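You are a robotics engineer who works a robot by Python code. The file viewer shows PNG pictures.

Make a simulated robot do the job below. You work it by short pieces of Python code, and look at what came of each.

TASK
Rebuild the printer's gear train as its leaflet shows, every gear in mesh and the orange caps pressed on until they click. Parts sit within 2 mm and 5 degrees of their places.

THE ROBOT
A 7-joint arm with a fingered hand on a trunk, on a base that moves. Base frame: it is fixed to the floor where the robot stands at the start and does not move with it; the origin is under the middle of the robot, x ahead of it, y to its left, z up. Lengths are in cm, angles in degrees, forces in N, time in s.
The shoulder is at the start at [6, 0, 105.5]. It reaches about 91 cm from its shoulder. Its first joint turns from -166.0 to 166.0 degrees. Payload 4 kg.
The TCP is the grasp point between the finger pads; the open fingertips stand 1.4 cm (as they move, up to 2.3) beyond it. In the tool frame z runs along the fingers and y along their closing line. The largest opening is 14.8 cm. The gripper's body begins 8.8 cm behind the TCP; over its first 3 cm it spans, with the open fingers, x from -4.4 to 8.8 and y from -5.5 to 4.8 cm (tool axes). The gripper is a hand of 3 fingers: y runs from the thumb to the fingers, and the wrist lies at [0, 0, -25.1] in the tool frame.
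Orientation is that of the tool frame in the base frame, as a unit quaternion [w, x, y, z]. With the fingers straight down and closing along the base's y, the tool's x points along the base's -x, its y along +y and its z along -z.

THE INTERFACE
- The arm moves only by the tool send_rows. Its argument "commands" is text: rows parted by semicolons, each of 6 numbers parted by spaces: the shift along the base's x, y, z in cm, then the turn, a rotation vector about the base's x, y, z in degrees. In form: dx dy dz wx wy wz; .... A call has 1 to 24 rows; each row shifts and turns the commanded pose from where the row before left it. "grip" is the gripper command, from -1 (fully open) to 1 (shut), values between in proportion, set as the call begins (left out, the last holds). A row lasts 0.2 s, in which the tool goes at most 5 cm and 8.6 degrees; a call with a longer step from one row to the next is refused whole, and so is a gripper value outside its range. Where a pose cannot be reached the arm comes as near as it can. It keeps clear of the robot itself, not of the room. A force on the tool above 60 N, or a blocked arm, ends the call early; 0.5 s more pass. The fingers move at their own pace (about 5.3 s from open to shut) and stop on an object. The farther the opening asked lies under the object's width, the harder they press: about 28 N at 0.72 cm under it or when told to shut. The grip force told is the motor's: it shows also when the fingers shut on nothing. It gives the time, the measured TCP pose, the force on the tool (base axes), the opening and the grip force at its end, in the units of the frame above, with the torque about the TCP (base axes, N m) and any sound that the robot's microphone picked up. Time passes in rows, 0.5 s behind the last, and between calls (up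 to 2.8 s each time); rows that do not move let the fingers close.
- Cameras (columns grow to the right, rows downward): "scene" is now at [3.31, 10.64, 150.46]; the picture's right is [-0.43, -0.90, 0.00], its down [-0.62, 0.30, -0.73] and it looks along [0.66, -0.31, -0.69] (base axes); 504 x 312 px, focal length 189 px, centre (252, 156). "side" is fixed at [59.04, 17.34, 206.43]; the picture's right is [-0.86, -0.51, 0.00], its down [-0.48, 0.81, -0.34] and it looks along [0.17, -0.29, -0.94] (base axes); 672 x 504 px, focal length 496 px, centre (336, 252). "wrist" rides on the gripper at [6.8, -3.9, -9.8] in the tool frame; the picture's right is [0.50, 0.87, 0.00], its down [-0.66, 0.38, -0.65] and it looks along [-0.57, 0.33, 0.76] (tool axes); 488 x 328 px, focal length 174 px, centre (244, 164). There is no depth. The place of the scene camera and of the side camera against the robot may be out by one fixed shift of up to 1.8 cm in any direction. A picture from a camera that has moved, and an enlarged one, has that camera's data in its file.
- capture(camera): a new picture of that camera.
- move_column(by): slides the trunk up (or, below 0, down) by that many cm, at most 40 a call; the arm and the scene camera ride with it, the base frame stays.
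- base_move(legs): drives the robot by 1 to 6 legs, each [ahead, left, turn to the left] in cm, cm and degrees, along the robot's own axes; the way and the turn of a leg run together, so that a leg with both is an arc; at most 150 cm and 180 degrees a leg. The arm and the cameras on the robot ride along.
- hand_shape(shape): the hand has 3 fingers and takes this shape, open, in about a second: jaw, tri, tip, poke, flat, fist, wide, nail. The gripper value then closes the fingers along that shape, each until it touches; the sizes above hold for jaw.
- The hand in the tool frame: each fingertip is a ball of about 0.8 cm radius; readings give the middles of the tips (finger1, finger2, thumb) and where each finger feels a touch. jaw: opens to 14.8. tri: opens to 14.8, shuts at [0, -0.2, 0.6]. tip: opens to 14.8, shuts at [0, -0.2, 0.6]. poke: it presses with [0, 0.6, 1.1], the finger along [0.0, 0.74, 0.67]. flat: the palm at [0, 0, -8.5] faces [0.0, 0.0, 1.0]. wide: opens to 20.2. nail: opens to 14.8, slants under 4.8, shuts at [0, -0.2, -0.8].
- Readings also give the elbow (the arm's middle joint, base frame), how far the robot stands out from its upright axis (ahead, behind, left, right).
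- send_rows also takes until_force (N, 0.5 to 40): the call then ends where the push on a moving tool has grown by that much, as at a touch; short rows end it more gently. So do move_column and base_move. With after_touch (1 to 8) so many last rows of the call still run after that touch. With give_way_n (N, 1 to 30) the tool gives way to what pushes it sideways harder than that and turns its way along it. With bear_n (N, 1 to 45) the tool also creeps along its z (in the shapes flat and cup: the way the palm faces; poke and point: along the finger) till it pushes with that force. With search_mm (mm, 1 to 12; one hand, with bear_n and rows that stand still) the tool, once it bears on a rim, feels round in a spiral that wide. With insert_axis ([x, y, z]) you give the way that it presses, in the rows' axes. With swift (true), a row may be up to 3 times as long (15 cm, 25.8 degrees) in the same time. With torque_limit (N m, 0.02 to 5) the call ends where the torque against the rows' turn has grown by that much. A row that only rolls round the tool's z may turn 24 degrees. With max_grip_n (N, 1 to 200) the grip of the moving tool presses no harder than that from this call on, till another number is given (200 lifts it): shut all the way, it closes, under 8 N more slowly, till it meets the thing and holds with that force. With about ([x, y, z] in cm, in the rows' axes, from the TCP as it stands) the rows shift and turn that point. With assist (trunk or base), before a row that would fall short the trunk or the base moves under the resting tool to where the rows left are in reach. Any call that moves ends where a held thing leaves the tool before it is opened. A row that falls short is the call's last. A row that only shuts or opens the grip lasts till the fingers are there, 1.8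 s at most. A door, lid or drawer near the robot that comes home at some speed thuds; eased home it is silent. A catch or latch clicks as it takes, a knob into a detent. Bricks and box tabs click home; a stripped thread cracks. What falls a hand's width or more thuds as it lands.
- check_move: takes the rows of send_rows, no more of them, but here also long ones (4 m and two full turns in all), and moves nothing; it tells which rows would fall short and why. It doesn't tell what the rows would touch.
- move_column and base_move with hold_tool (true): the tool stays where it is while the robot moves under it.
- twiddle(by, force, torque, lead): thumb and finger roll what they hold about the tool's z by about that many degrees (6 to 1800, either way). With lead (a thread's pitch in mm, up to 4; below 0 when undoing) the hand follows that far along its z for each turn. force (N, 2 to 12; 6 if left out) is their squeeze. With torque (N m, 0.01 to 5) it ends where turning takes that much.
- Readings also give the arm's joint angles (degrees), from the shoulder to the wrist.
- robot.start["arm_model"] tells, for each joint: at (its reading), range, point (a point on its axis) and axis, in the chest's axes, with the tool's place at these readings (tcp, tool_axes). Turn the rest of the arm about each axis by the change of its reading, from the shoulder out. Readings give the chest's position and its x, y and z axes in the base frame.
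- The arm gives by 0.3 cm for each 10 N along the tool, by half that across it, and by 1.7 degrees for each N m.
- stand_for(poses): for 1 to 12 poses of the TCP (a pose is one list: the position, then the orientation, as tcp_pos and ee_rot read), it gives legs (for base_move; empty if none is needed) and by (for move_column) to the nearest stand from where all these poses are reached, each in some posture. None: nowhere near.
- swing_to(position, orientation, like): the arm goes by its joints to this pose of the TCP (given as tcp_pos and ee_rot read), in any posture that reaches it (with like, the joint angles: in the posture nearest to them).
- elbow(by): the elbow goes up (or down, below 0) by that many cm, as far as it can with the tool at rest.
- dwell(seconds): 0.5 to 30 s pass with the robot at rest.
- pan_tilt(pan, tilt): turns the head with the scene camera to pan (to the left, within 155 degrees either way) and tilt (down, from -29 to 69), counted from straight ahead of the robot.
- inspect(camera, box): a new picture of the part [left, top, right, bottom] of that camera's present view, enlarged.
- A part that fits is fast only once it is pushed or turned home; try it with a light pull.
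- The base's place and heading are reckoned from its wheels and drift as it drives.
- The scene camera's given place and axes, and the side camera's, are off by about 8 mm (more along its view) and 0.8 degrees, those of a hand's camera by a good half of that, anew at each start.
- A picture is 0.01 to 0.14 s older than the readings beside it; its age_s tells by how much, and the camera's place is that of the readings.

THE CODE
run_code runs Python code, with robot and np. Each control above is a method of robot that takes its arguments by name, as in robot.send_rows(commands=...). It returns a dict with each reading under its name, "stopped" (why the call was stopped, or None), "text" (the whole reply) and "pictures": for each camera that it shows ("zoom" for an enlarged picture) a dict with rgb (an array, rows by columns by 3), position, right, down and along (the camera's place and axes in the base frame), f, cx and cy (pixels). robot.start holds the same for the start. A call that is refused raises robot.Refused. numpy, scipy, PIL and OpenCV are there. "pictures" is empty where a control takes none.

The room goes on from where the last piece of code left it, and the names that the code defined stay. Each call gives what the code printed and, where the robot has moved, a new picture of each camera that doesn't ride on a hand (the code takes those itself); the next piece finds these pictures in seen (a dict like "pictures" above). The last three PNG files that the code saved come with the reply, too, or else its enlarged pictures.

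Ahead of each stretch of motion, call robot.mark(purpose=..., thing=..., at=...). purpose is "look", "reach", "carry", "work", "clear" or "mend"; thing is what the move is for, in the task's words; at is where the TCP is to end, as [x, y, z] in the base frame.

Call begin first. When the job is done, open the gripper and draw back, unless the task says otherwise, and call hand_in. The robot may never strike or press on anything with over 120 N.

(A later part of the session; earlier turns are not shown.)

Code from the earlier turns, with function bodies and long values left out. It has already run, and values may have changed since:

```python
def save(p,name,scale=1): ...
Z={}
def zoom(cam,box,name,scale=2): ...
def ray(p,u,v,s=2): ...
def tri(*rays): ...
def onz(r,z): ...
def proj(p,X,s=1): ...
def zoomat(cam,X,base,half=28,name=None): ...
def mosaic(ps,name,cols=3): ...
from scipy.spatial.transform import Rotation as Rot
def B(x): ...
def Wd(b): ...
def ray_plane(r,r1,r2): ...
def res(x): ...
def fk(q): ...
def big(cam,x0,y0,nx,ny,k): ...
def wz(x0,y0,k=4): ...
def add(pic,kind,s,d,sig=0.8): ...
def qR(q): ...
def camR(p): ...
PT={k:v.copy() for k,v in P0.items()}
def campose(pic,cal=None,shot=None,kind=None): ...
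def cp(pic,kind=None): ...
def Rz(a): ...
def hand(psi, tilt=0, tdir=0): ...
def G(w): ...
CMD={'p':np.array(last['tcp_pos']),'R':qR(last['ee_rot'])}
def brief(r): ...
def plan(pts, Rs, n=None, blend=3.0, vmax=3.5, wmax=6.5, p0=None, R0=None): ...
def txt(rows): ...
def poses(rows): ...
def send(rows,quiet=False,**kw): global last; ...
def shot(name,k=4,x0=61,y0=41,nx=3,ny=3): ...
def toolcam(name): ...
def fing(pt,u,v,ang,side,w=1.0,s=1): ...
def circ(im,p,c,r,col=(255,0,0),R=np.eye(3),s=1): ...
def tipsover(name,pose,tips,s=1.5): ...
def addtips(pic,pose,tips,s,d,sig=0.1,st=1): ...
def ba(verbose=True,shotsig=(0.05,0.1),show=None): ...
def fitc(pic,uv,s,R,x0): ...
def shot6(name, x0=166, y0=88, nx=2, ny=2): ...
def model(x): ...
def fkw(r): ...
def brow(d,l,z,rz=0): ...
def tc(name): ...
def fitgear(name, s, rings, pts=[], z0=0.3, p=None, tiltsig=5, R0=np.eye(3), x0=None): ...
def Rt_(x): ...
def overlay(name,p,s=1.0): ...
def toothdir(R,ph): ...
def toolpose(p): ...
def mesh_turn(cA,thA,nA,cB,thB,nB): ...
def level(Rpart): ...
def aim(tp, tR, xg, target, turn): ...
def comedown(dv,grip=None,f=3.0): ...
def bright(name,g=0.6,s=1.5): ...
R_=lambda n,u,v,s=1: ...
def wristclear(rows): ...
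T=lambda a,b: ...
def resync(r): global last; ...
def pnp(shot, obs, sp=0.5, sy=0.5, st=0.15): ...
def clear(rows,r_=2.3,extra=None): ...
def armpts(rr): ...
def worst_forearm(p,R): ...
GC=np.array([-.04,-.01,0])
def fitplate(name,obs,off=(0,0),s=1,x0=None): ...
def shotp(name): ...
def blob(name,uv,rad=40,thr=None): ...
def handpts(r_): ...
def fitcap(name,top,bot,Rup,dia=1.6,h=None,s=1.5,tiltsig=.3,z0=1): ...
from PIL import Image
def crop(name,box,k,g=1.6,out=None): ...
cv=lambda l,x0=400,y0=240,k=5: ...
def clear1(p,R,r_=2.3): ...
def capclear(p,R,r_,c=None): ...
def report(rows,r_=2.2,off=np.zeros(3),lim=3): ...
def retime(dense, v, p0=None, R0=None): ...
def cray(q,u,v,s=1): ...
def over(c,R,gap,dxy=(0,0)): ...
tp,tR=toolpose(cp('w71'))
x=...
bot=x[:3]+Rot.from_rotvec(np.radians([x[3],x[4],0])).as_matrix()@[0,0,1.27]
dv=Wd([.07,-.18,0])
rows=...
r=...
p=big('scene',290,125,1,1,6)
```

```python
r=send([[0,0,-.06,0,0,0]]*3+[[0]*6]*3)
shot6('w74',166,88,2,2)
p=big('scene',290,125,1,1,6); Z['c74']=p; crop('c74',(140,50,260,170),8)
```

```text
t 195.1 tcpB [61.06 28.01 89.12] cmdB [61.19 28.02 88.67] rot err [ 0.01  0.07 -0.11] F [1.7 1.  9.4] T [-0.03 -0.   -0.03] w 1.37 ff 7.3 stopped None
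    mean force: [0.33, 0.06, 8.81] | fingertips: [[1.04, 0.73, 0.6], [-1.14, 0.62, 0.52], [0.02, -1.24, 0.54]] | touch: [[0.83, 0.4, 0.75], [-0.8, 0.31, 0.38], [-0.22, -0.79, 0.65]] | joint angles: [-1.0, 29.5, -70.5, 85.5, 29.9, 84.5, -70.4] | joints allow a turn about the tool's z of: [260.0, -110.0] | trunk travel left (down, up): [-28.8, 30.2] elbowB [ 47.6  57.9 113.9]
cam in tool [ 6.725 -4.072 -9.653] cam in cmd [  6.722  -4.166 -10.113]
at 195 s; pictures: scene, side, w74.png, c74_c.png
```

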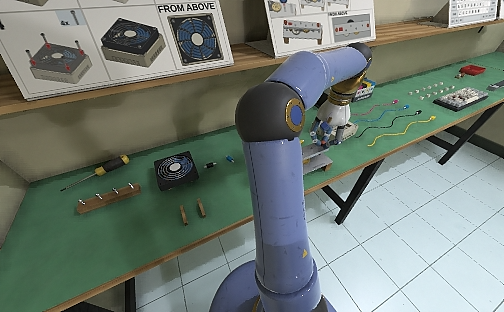

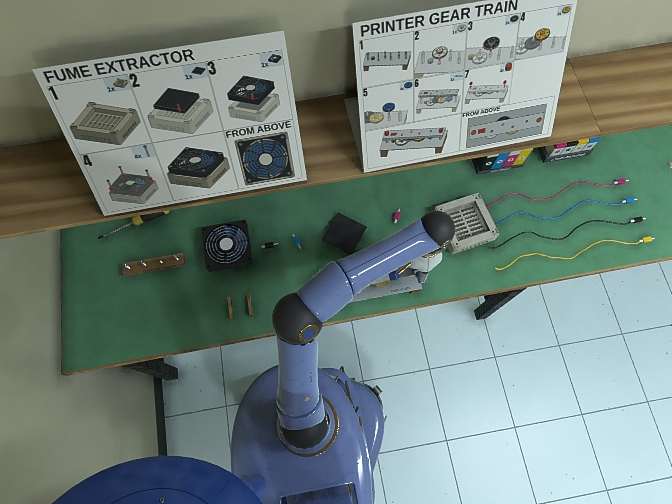

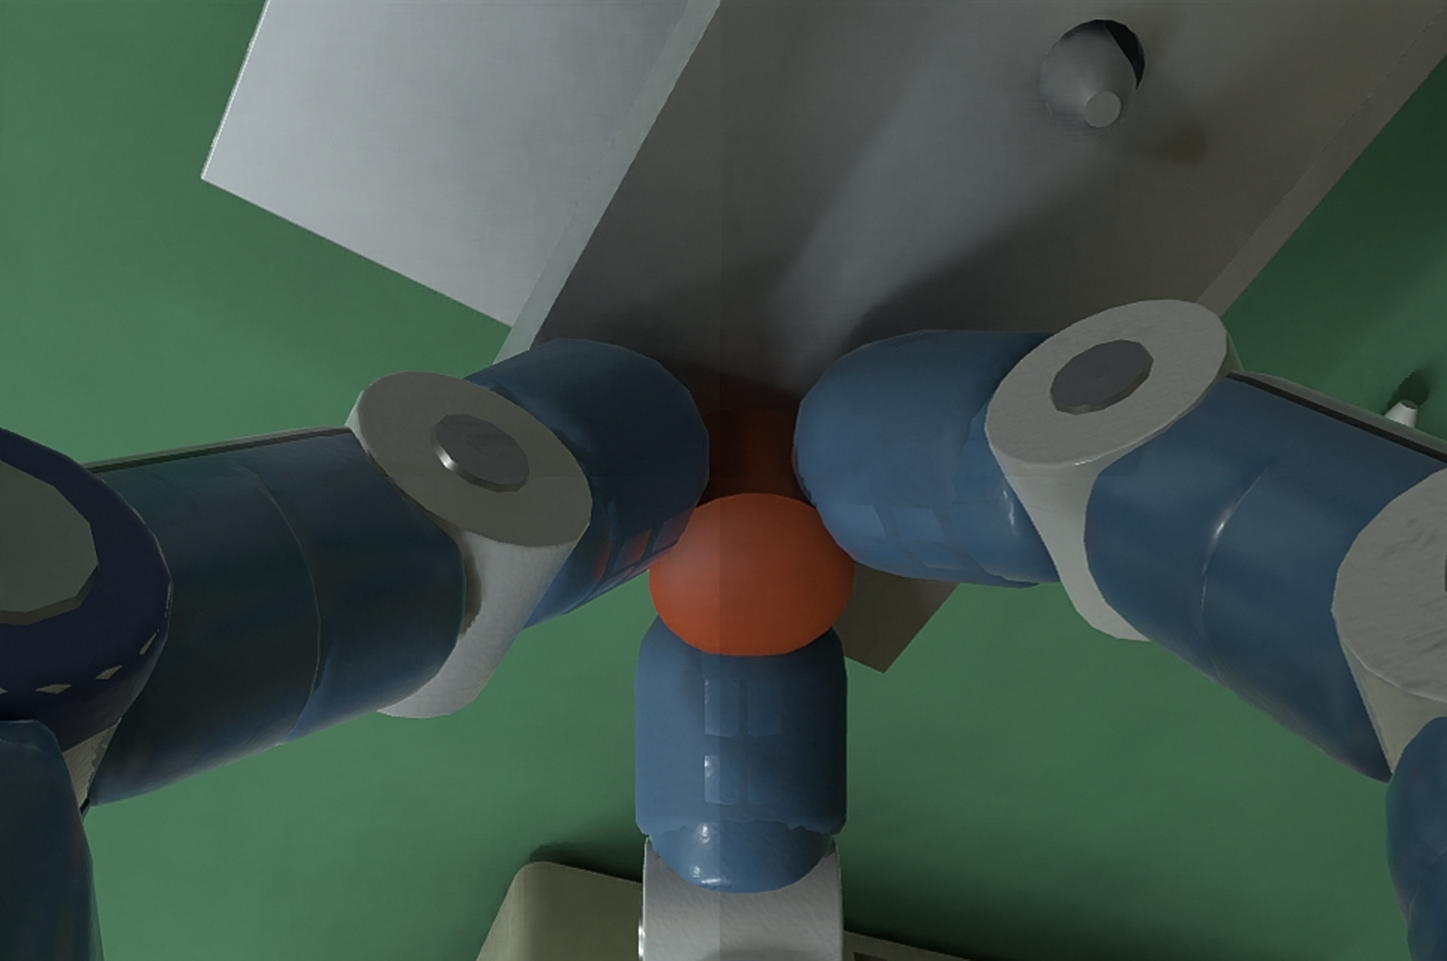

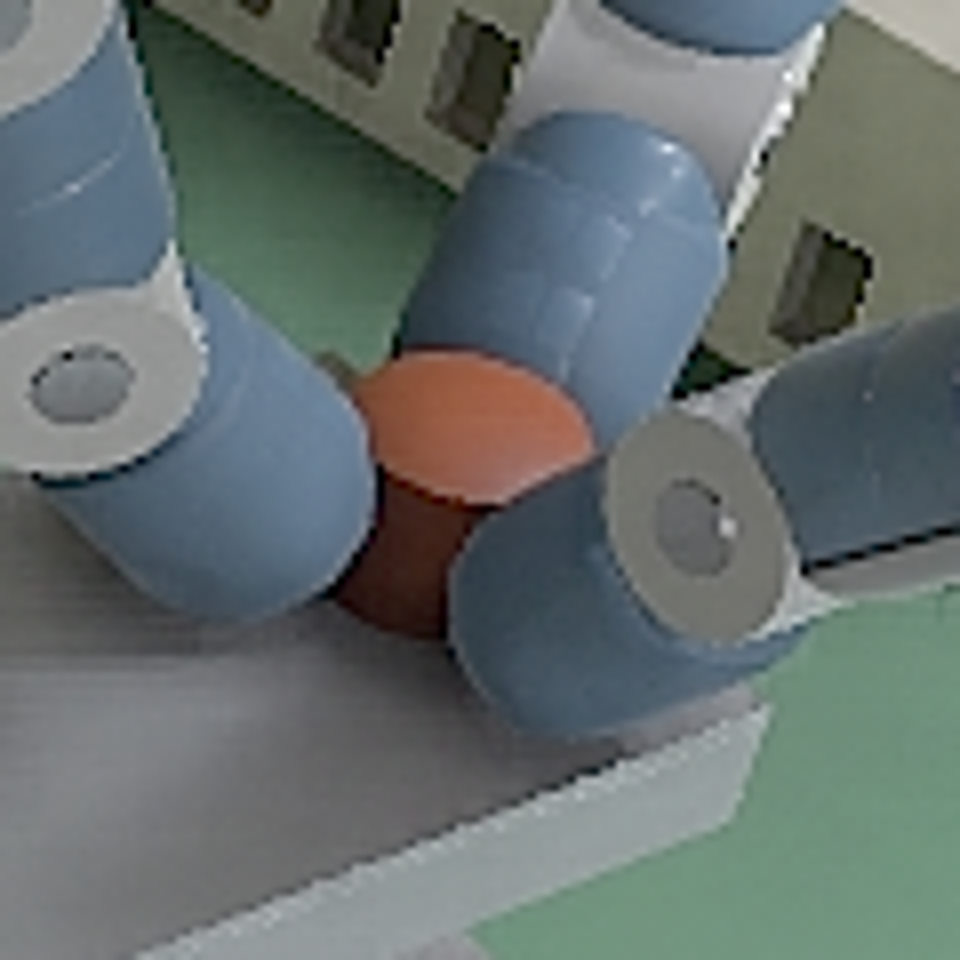

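```python
dv=CMD['R']@np.array([-.1,.14,0]); dv[2]=0
robot.mark(purpose='reach',thing='orange cap',at=list(CMD['p']+dv+np.array([0,0,2.2])))
r=send([[0,0,.2,0,0,0],[0,0,0.2,0,0,0],[0,0,.15,0,0,0],[dv[0]*.3,dv[1]*.3,.45,0,0,0],[dv[0]*.4,dv[1]*.4,.7,0,0,0],[dv[0]*.3,dv[1]*.3,.5,0,0,0]],grip=G(2.3))
shot6('w75',166,88,2,2); crop('w75',(400,160,640,400),5,g=2)
p=big('scene',290,125,1,1,6); Z['c75']=p; crop('c75',(140,50,260,170),8)
```

```text
t 196.6 tcpB [61.18 27.95 90.9 ] cmdB [61.33 27.92 90.87] rot err [ 0.16  0.13 -0.07] F [ 0.4 -0.4  0.6] T [-0.03  0.01  0.  ] w 2.31 ff 0.1 stopped None
    fingertips: [[1.6, 1.03, 0.7], [-1.7, 0.96, 0.63], [-0.03, -1.89, 0.59]] | joint angles: [-0.2, 29.0, -70.2, 82.2, 29.2, 87.4, -69.4] | joints allow a turn about the tool's z of: [260.0, -110.0] | trunk travel left (down, up): [-28.8, 30.2] elbowB [ 47.7  57.5 114. ]
cam in tool [ 6.849 -3.897 -9.734] cam in cmd [ 6.857 -4.015 -9.796]
at 197 s; pictures: scene, side, w75.png, w75_c.png, c75_c.png
```

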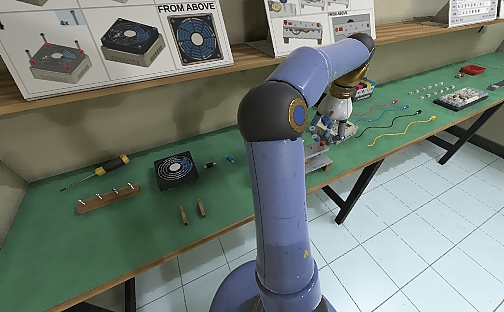

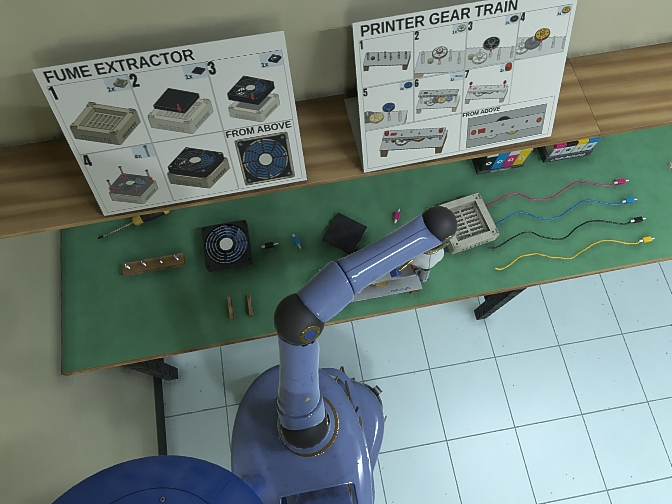

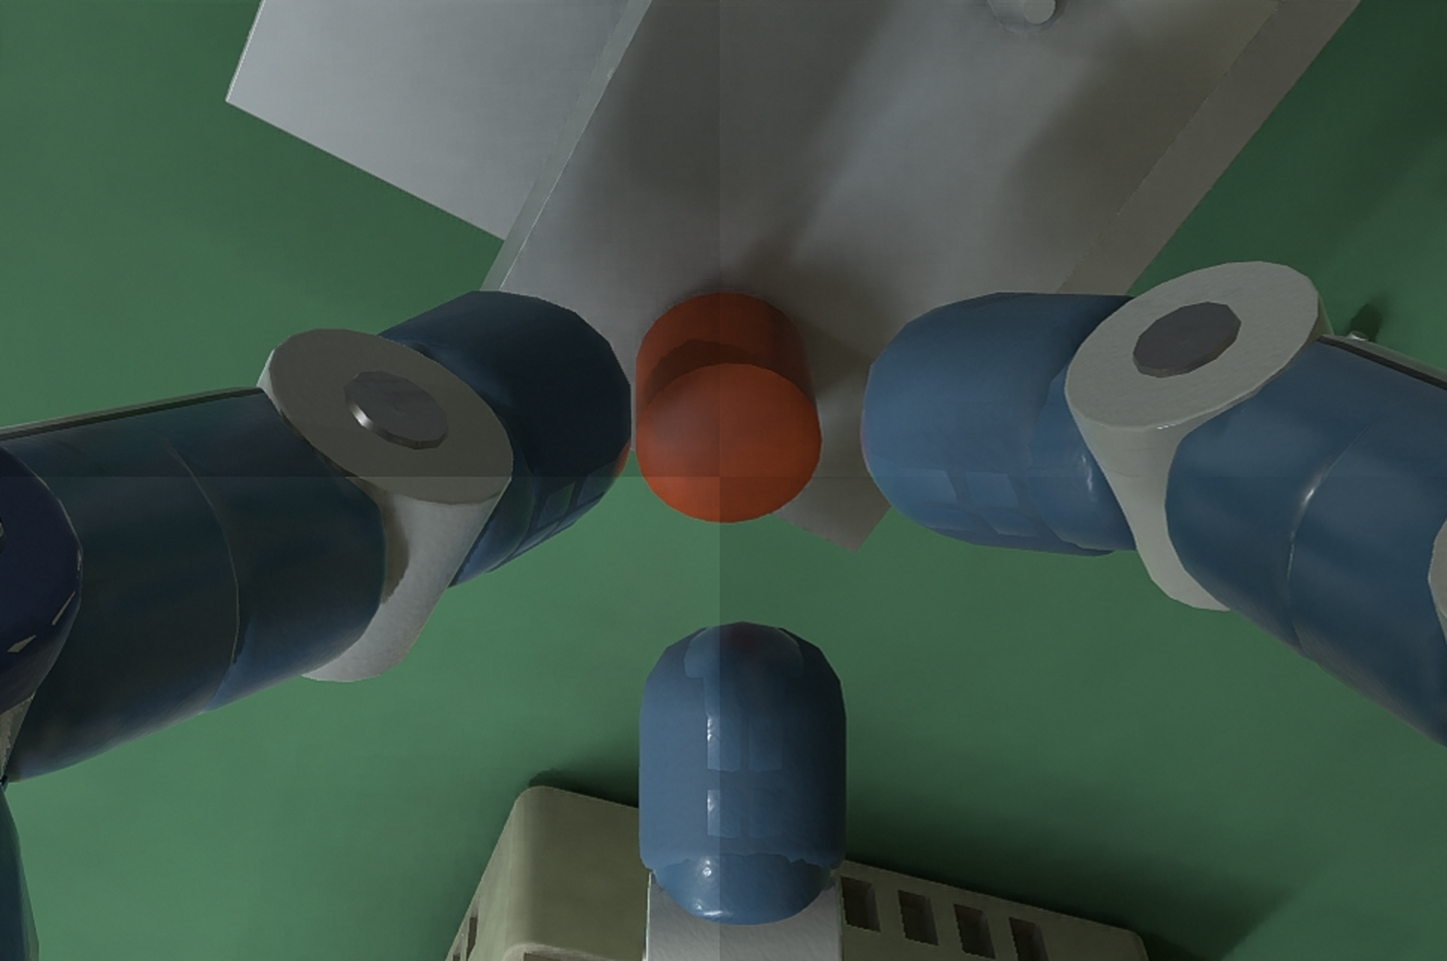

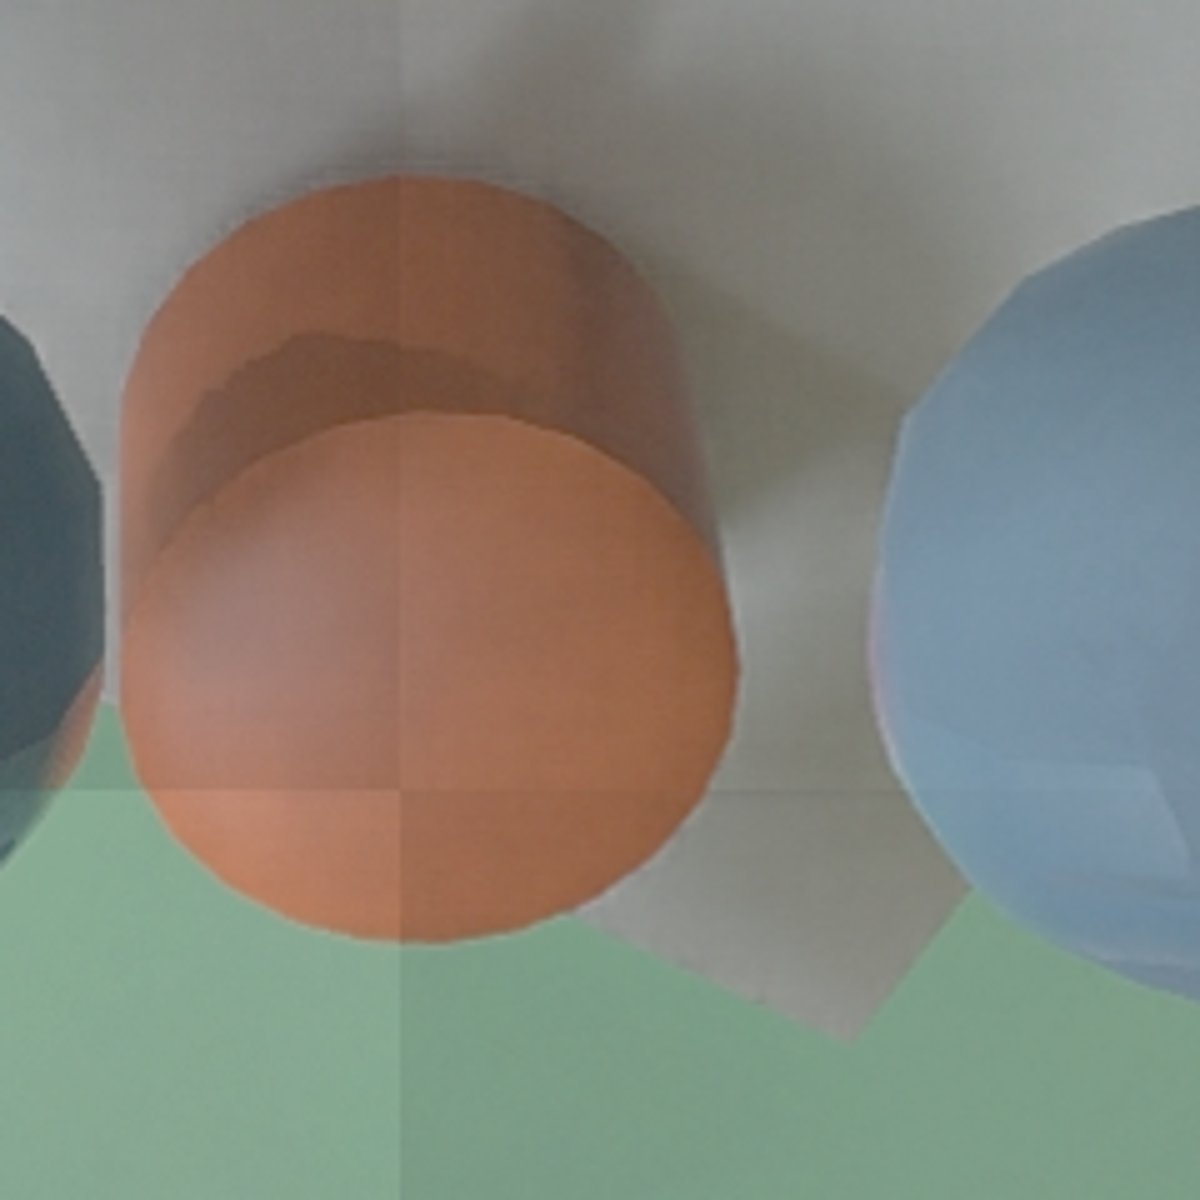

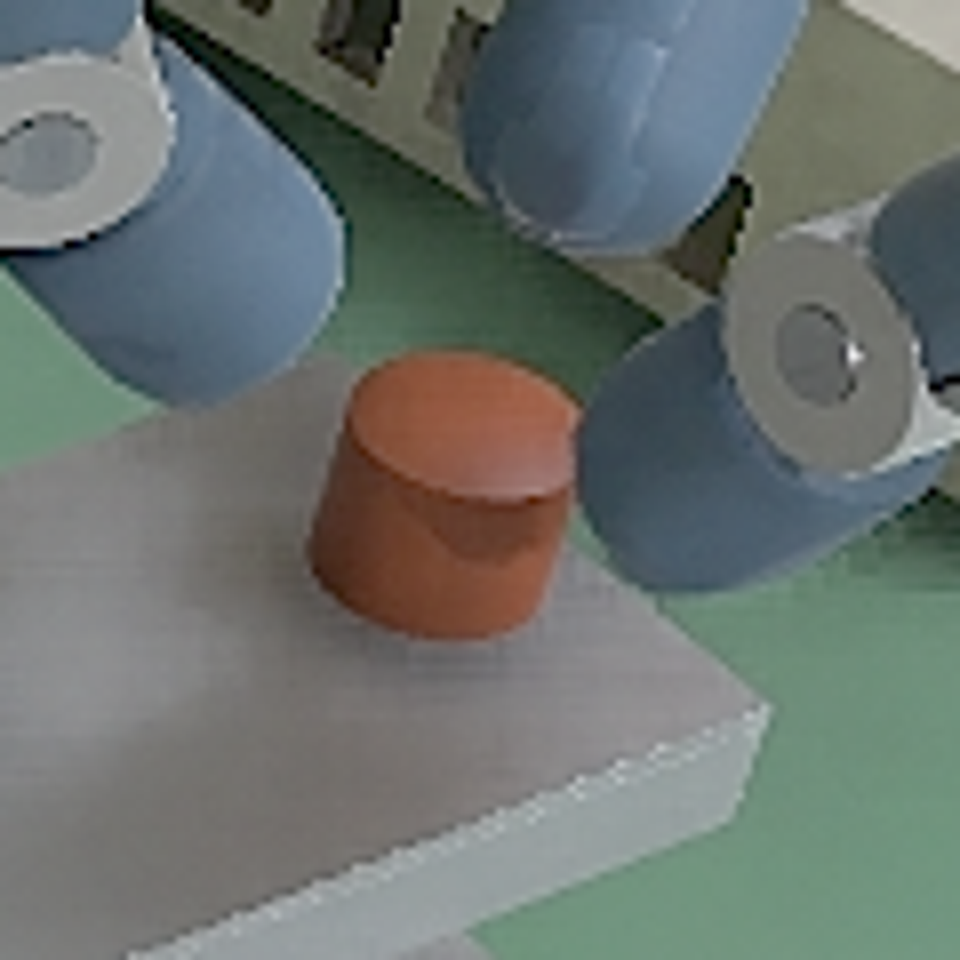

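```python
x=fitcap('w75',cv([(165,548),(230,478),(300,437),(400,412),(440,410),(520,418),(600,452),(665,497),(715,565),(740,665),(725,750),(680,825),(620,880),(530,928),(420,943),(320,930),(230,885),(165,815),(130,740),(121,660)],400,160),cv([(122,400),(145,328),(190,265),(250,215),(320,187),(400,175),(470,180),(550,205),(610,245),(655,300)],400,160),CMD['R'].T@hand(120),h=1.27,tiltsig=3)
dv=CMD['R']@(x[:3]-np.array(GC)-[0,0,.58]); dv[2]=0; print(B(dv))
robot.mark(purpose='work',thing='orange cap',at=list(CMD['p']+dv+np.array([0,0,-.6])))
r=send([[dv[0]/3,dv[1]/3,0,0,0,0]]*3+[[0,0,-.05,0,0,0]]*2+[[0,0,-.12,0,0,0]]*13,grip=1,max_grip_n=20,until_force=16)
shot6('w76',166,88,2,2)
p=big('scene',290,125,1,1,6); Z['c76']=p; crop('c76',(140,50,260,170),8)
```

```text
cap top in tool [-0.094 -0.03   1.78 ] tilt [ 0.1 -0.4] h 1.271 rms 0.49 sd [0.01 0.01 0.02 0.26 0.25 0.  ]
[ 0.022 -0.042  0.   ]
t 200.7 tcpB [61.37 27.85 90.68] cmdB [61.36 27.88 89.21] rot err [ 0.16  0.13 -0.07] F [-0.2 -0.2  2.4] T [-0.    0.03  0.  ] w 0.0 ff 4.8 stopped stopped in row 14: the force on the tool changed by as much as was asked; the commanded pose now lies on the row's line, as far along as the tool got
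    fingertips: [[0.67, 0.39, 0.69], [-0.69, 0.38, 0.55], [0.08, -0.61, 0.62]] | joint angles: [0.1, 29.1, -69.7, 82.4, 29.2, 87.0, -69.3] | joints allow a turn about the tool's z of: [260.0, -110.0] | trunk travel left (down, up): [-28.8, 30.2] | heard: snap | stopped in row 14: the force on the tool changed by as much as was asked; the commanded pose now lies on the row's line, as far along as the tool got elbowB [ 47.5  57.2 113.9]
cam in tool [ 6.873 -4.078 -9.659] cam in cmd [ 6.853 -4.047 -9.687]
at 201 s; pictures: scene, side, w76.png, c76_c.png
```

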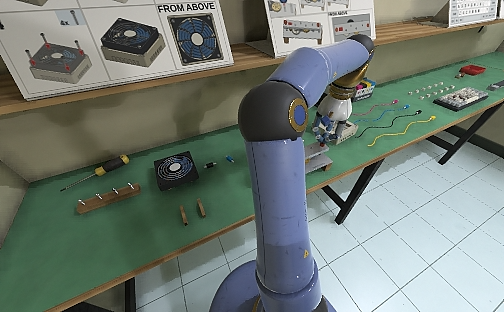

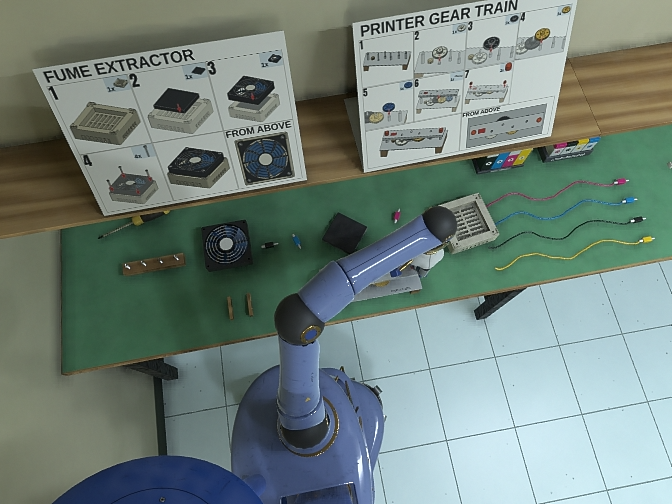

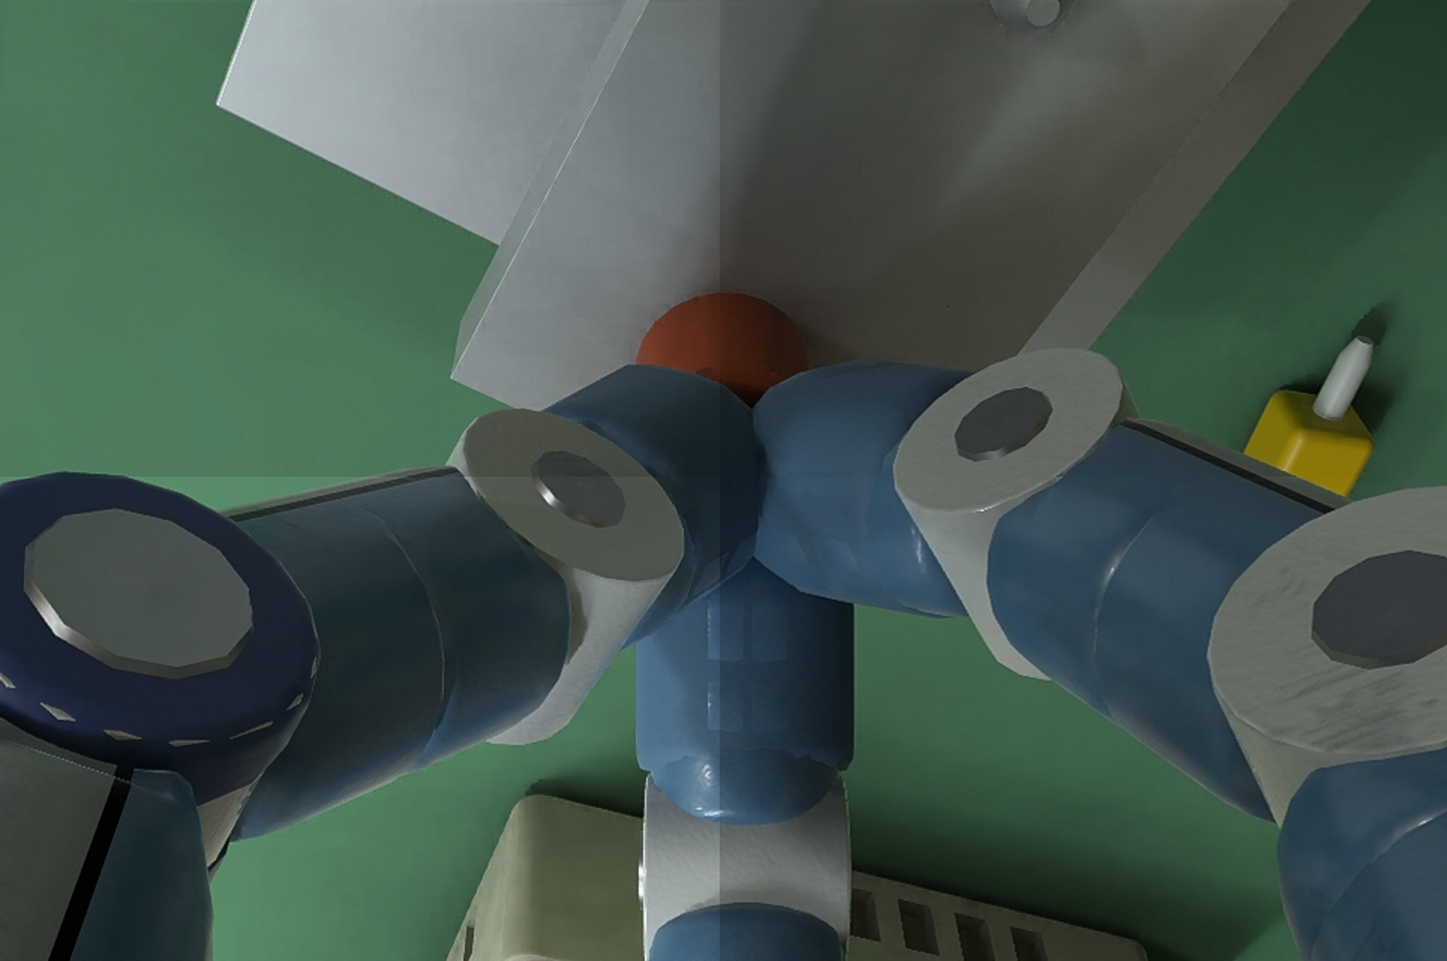

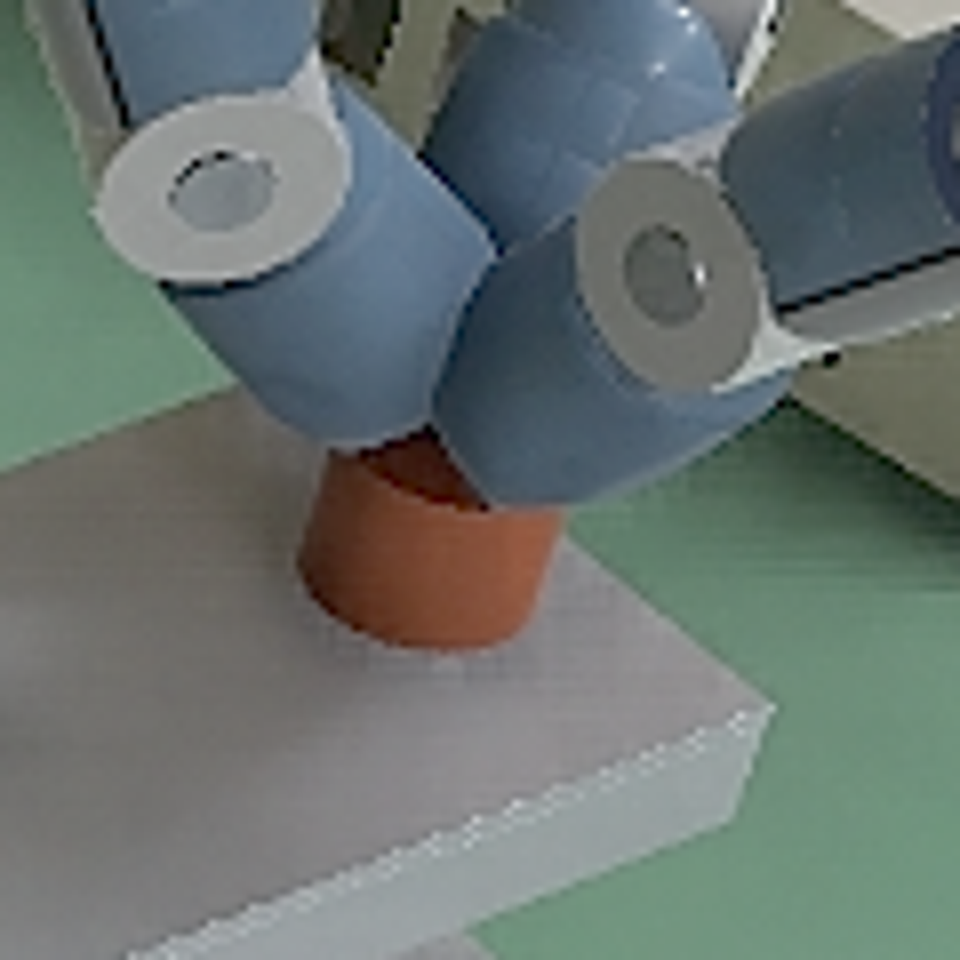

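```python
robot.mark(purpose='work',thing='orange cap',at=list(CMD['p']+np.array([0,0,-1.35])))
r=send([[0,0,.1,0,0,0],[0,0,.08,0,0,0]]+[[0]*6]*2,grip=G(2.5))
shot6('w77',166,88,2,2); crop('w77',(400,160,640,400),5,g=2)
shot6('w78',166,0,3,3); bright('w78',.7,1.25)
p=big('scene',290,125,1,1,6); Z['c77']=p; crop('c77',(140,50,260,170),8)
```

```text
t 201.7 tcpB [61.22 27.86 90.73] cmdB [61.37 27.85 90.86] rot err [ 0.16  0.13 -0.07] F [-0.2  0.2  0. ] T [-0.01  0.01 -0.01] w 2.39 ff 0.1 stopped None
    mean force: [0.16, -0.26, 0.25] | fingertips: [[1.69, 0.98, 0.56], [-1.81, 0.98, 0.62], [0.0, -1.96, 0.59]] | joint angles: [0.0, 29.0, -69.7, 82.3, 29.2, 87.1, -69.3] | joints allow a turn about the tool's z of: [260.0, -110.0] | trunk travel left (down, up): [-28.8, 30.2] elbowB [ 47.3  57.1 114.1]
cam in tool [ 6.97  -4.004 -9.696] cam in cmd [ 6.953 -4.134 -9.599]
cam in tool [ 6.97  -4.004 -9.696] cam in cmd [ 6.953 -4.134 -9.599]
at 202 s; pictures: scene, side, w77_c.png, w78.png, c77_c.png
```

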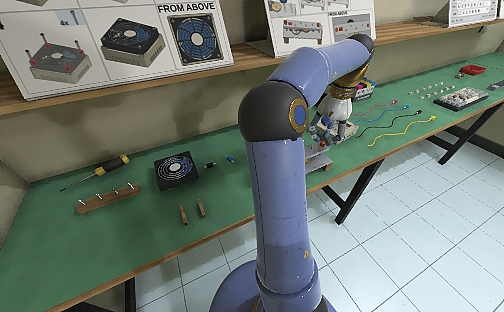

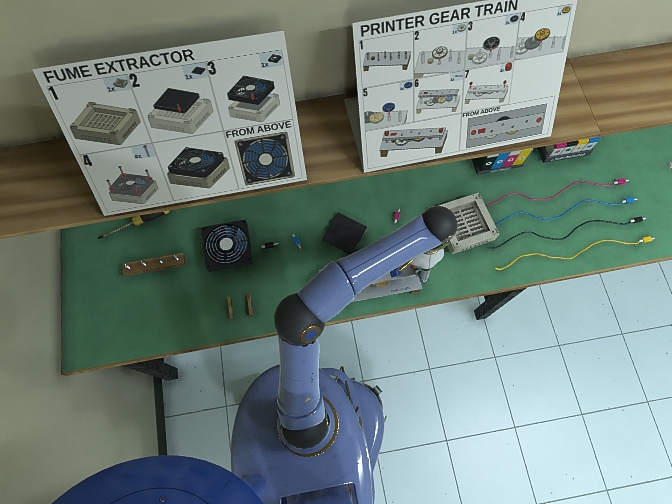

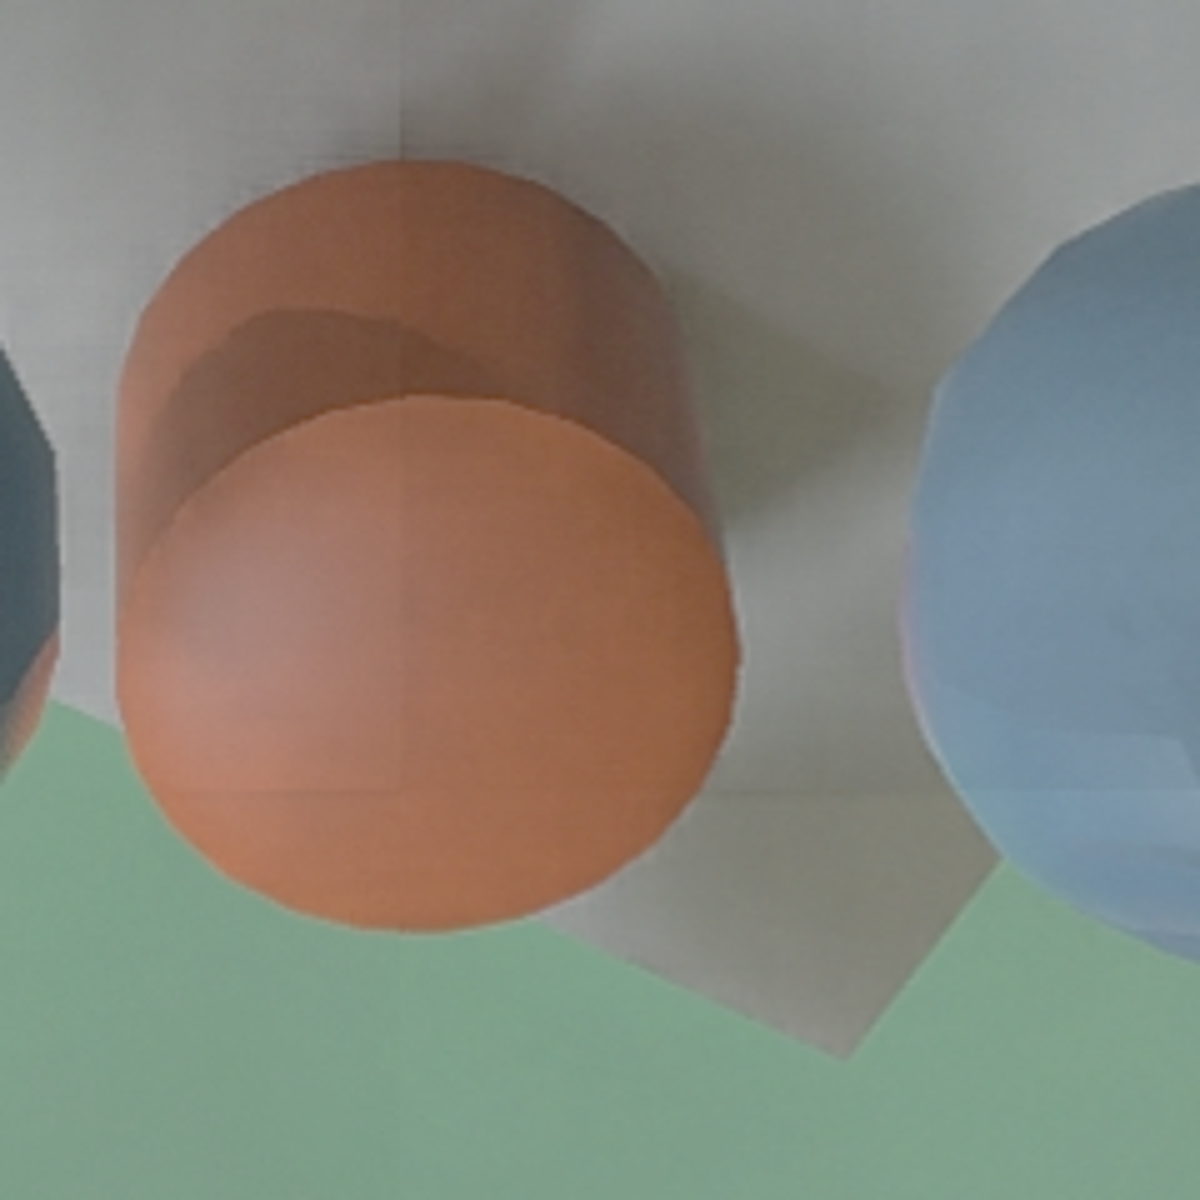

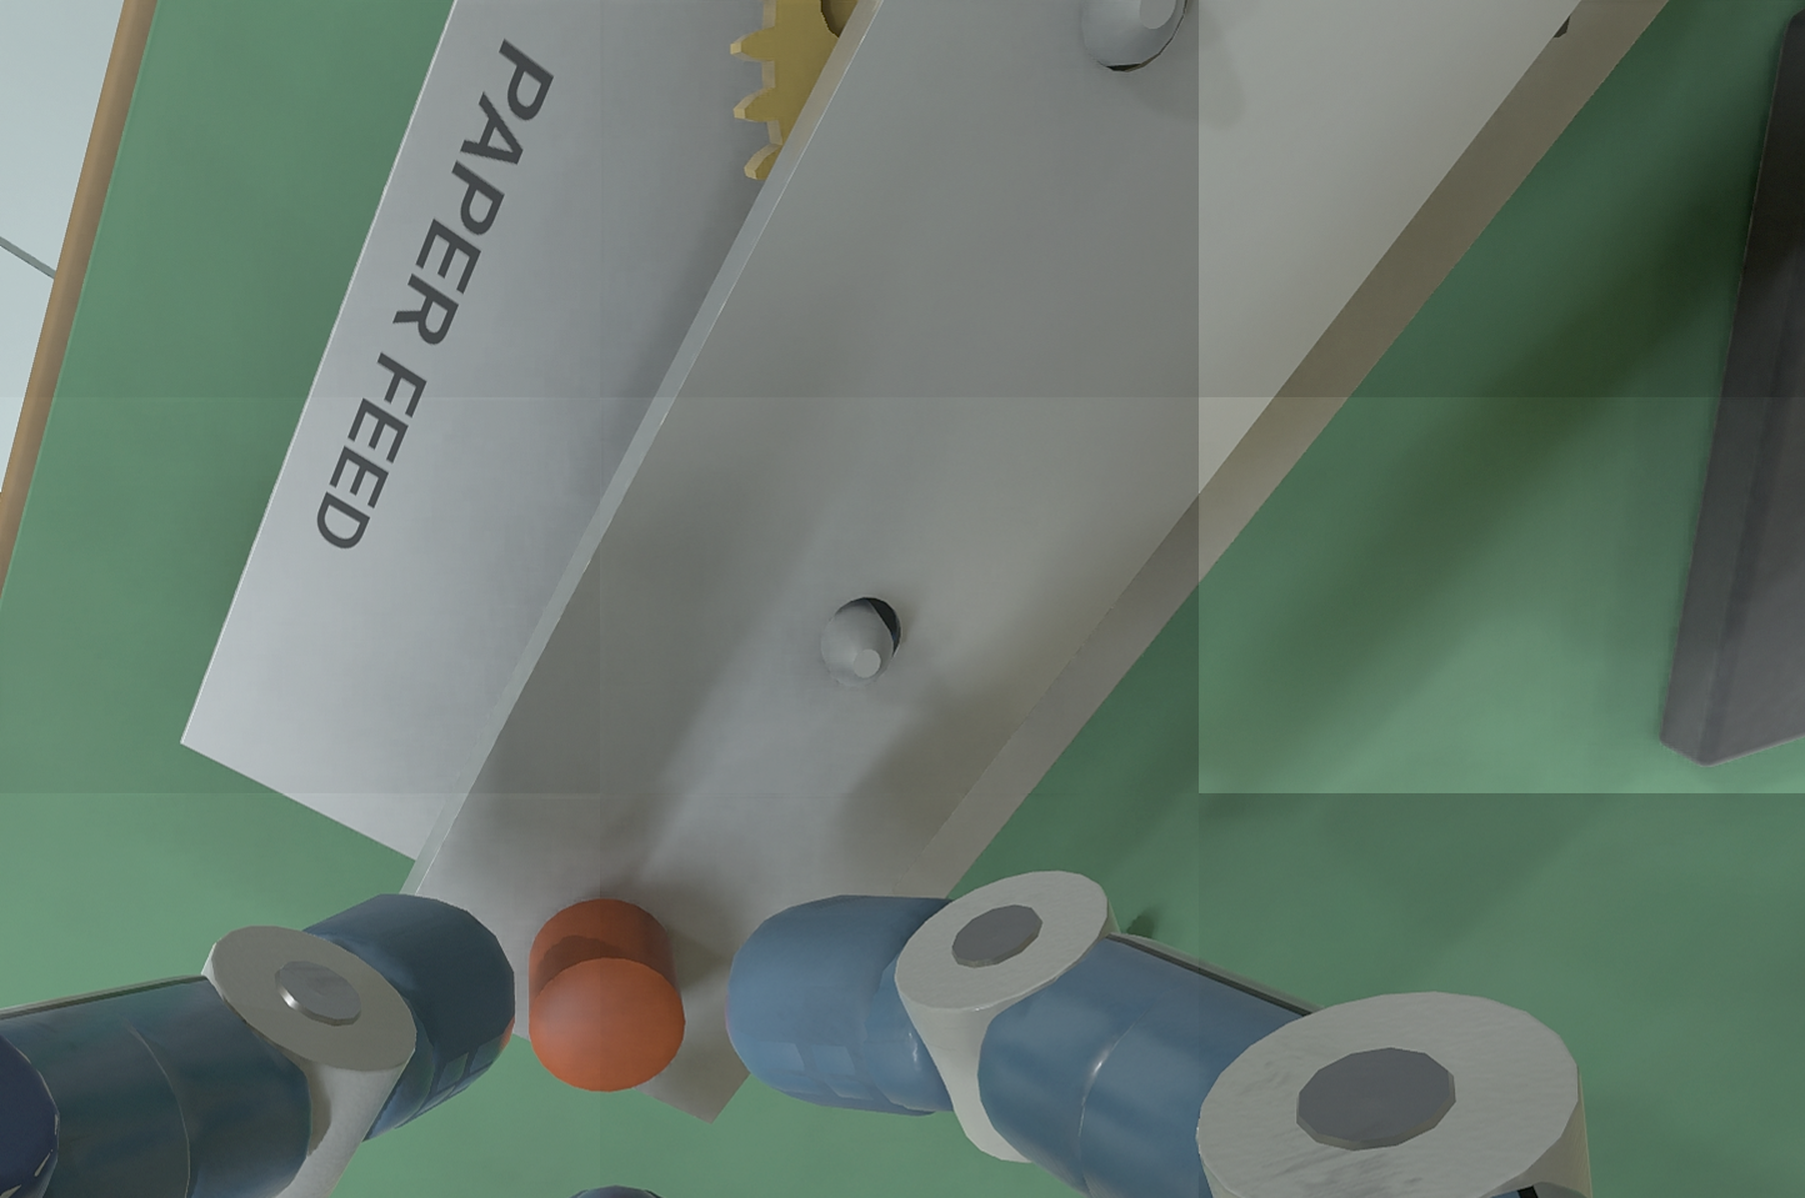

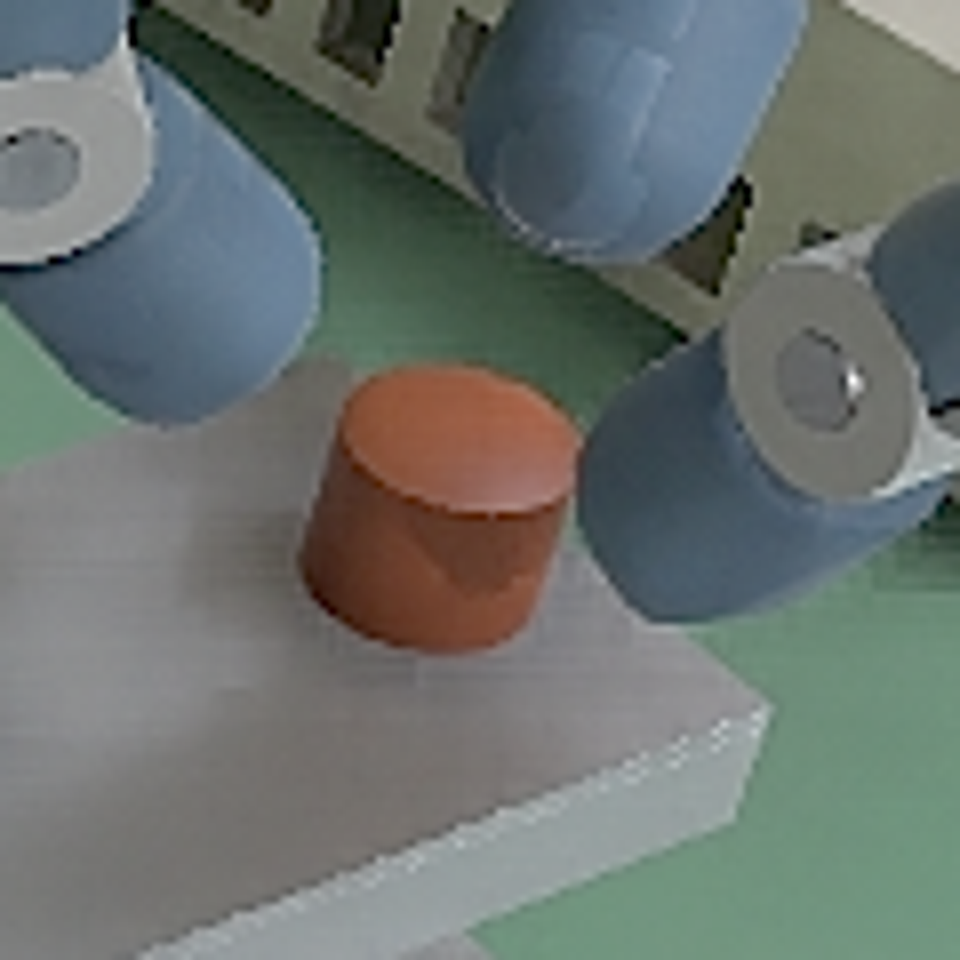

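```python
x75=x.copy()
pnp('w78',[('w78',1.25,{'p3':(1158,5),'p4':(867,663),'c2':(181,742)},1.0)],sp=.6,sy=.5)
tp,tR=toolpose(cp('w78')); print('tool',B(tp))
x=fitcap('w77',cv([(165,530),(225,465),(300,420),(400,396),(440,394),(520,404),(590,430),(650,467),(700,520),(725,575),(741,655),(728,730),(698,793),(655,845),(600,885),(520,921),(420,934),(320,920),(235,880),(170,820),(130,750),(116,660)],400,160),cv([(118,390),(140,315),(190,250),(240,208),(320,172),(400,159),(470,163),(545,187),(605,228),(660,290)],400,160),CMD['R'].T@hand(120),h=1.27,tiltsig=3)
print('cap2 top after',B(tp+tR@x[:3]),'post',B(PT['p5']))
o,d=ray(cp('w78'),607.5,1024.5,1.25); o=B(o); d=B(d); print('on axis',o+d*(27.744-o[1])/d[1])
pnp('w75',[('w75',1.5,{'p4':(1037,8),'c2':(226.5,101)},1.0)],sp=.6,sy=.1,st=.1)
tp5,tR5=toolpose(cp('w75')); print('tool',B(tp5),'cap2 top before',B(tp5+tR5@x75[:3]))
print('plate corner',B(onz(ray(cp('w78'),712,1124,1.25),87.88)))
def stack(names,box,k,out,g=1.6):
    ims=[]
    for n in names:
        a=(255*(np.asarray(Z[n]['rgb'])/255.)**(1/g)).astype(np.uint8); im=Image.fromarray(a).crop(box); ims.append(np.array(im.resize((im.width*k,im.height*k),Image.BICUBIC)))
    Image.fromarray(np.hstack(ims)).save(out)
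stack(['c54','c55','c56','c57','c61'],(78,150,124,210),8,'s1.png')
stack(['c72','c74','c75','c77'],(172,82,222,140),9,'s2.png')
stack(['c54'],(412,26,462,84),9,'s3.png')
```

```text
pnp shift [ 0.019 -0.233 -0.049] turn [-0.009  0.057 -0.108] res [-0.7 -0.1  1.2  0.4 -0.5 -0.5]
tool [61.103 27.706 90.733]
cap top in tool [-0.02  -0.08   1.693] tilt [-0.1 -0.5] h 1.271 rms 0.34 sd [0.01 0.01 0.02 0.26 0.24 0.  ]
cap2 top after [61.081 27.701 89.037] post [61.053 27.744 88.756]
on axis [61.057 27.744 89.05 ]
pnp shift [-0.129 -0.141  0.013] turn [ 0.031  0.006 -0.044] res [ 0.   0.4 -0.1 -0.5]
tool [61.022 27.784 90.996] cap2 top before [61.052 27.707 89.215]
plate corner [63.284 26.543 87.88 ]
at 202 s; pictures: s1.png, s2.png, s3.png
```

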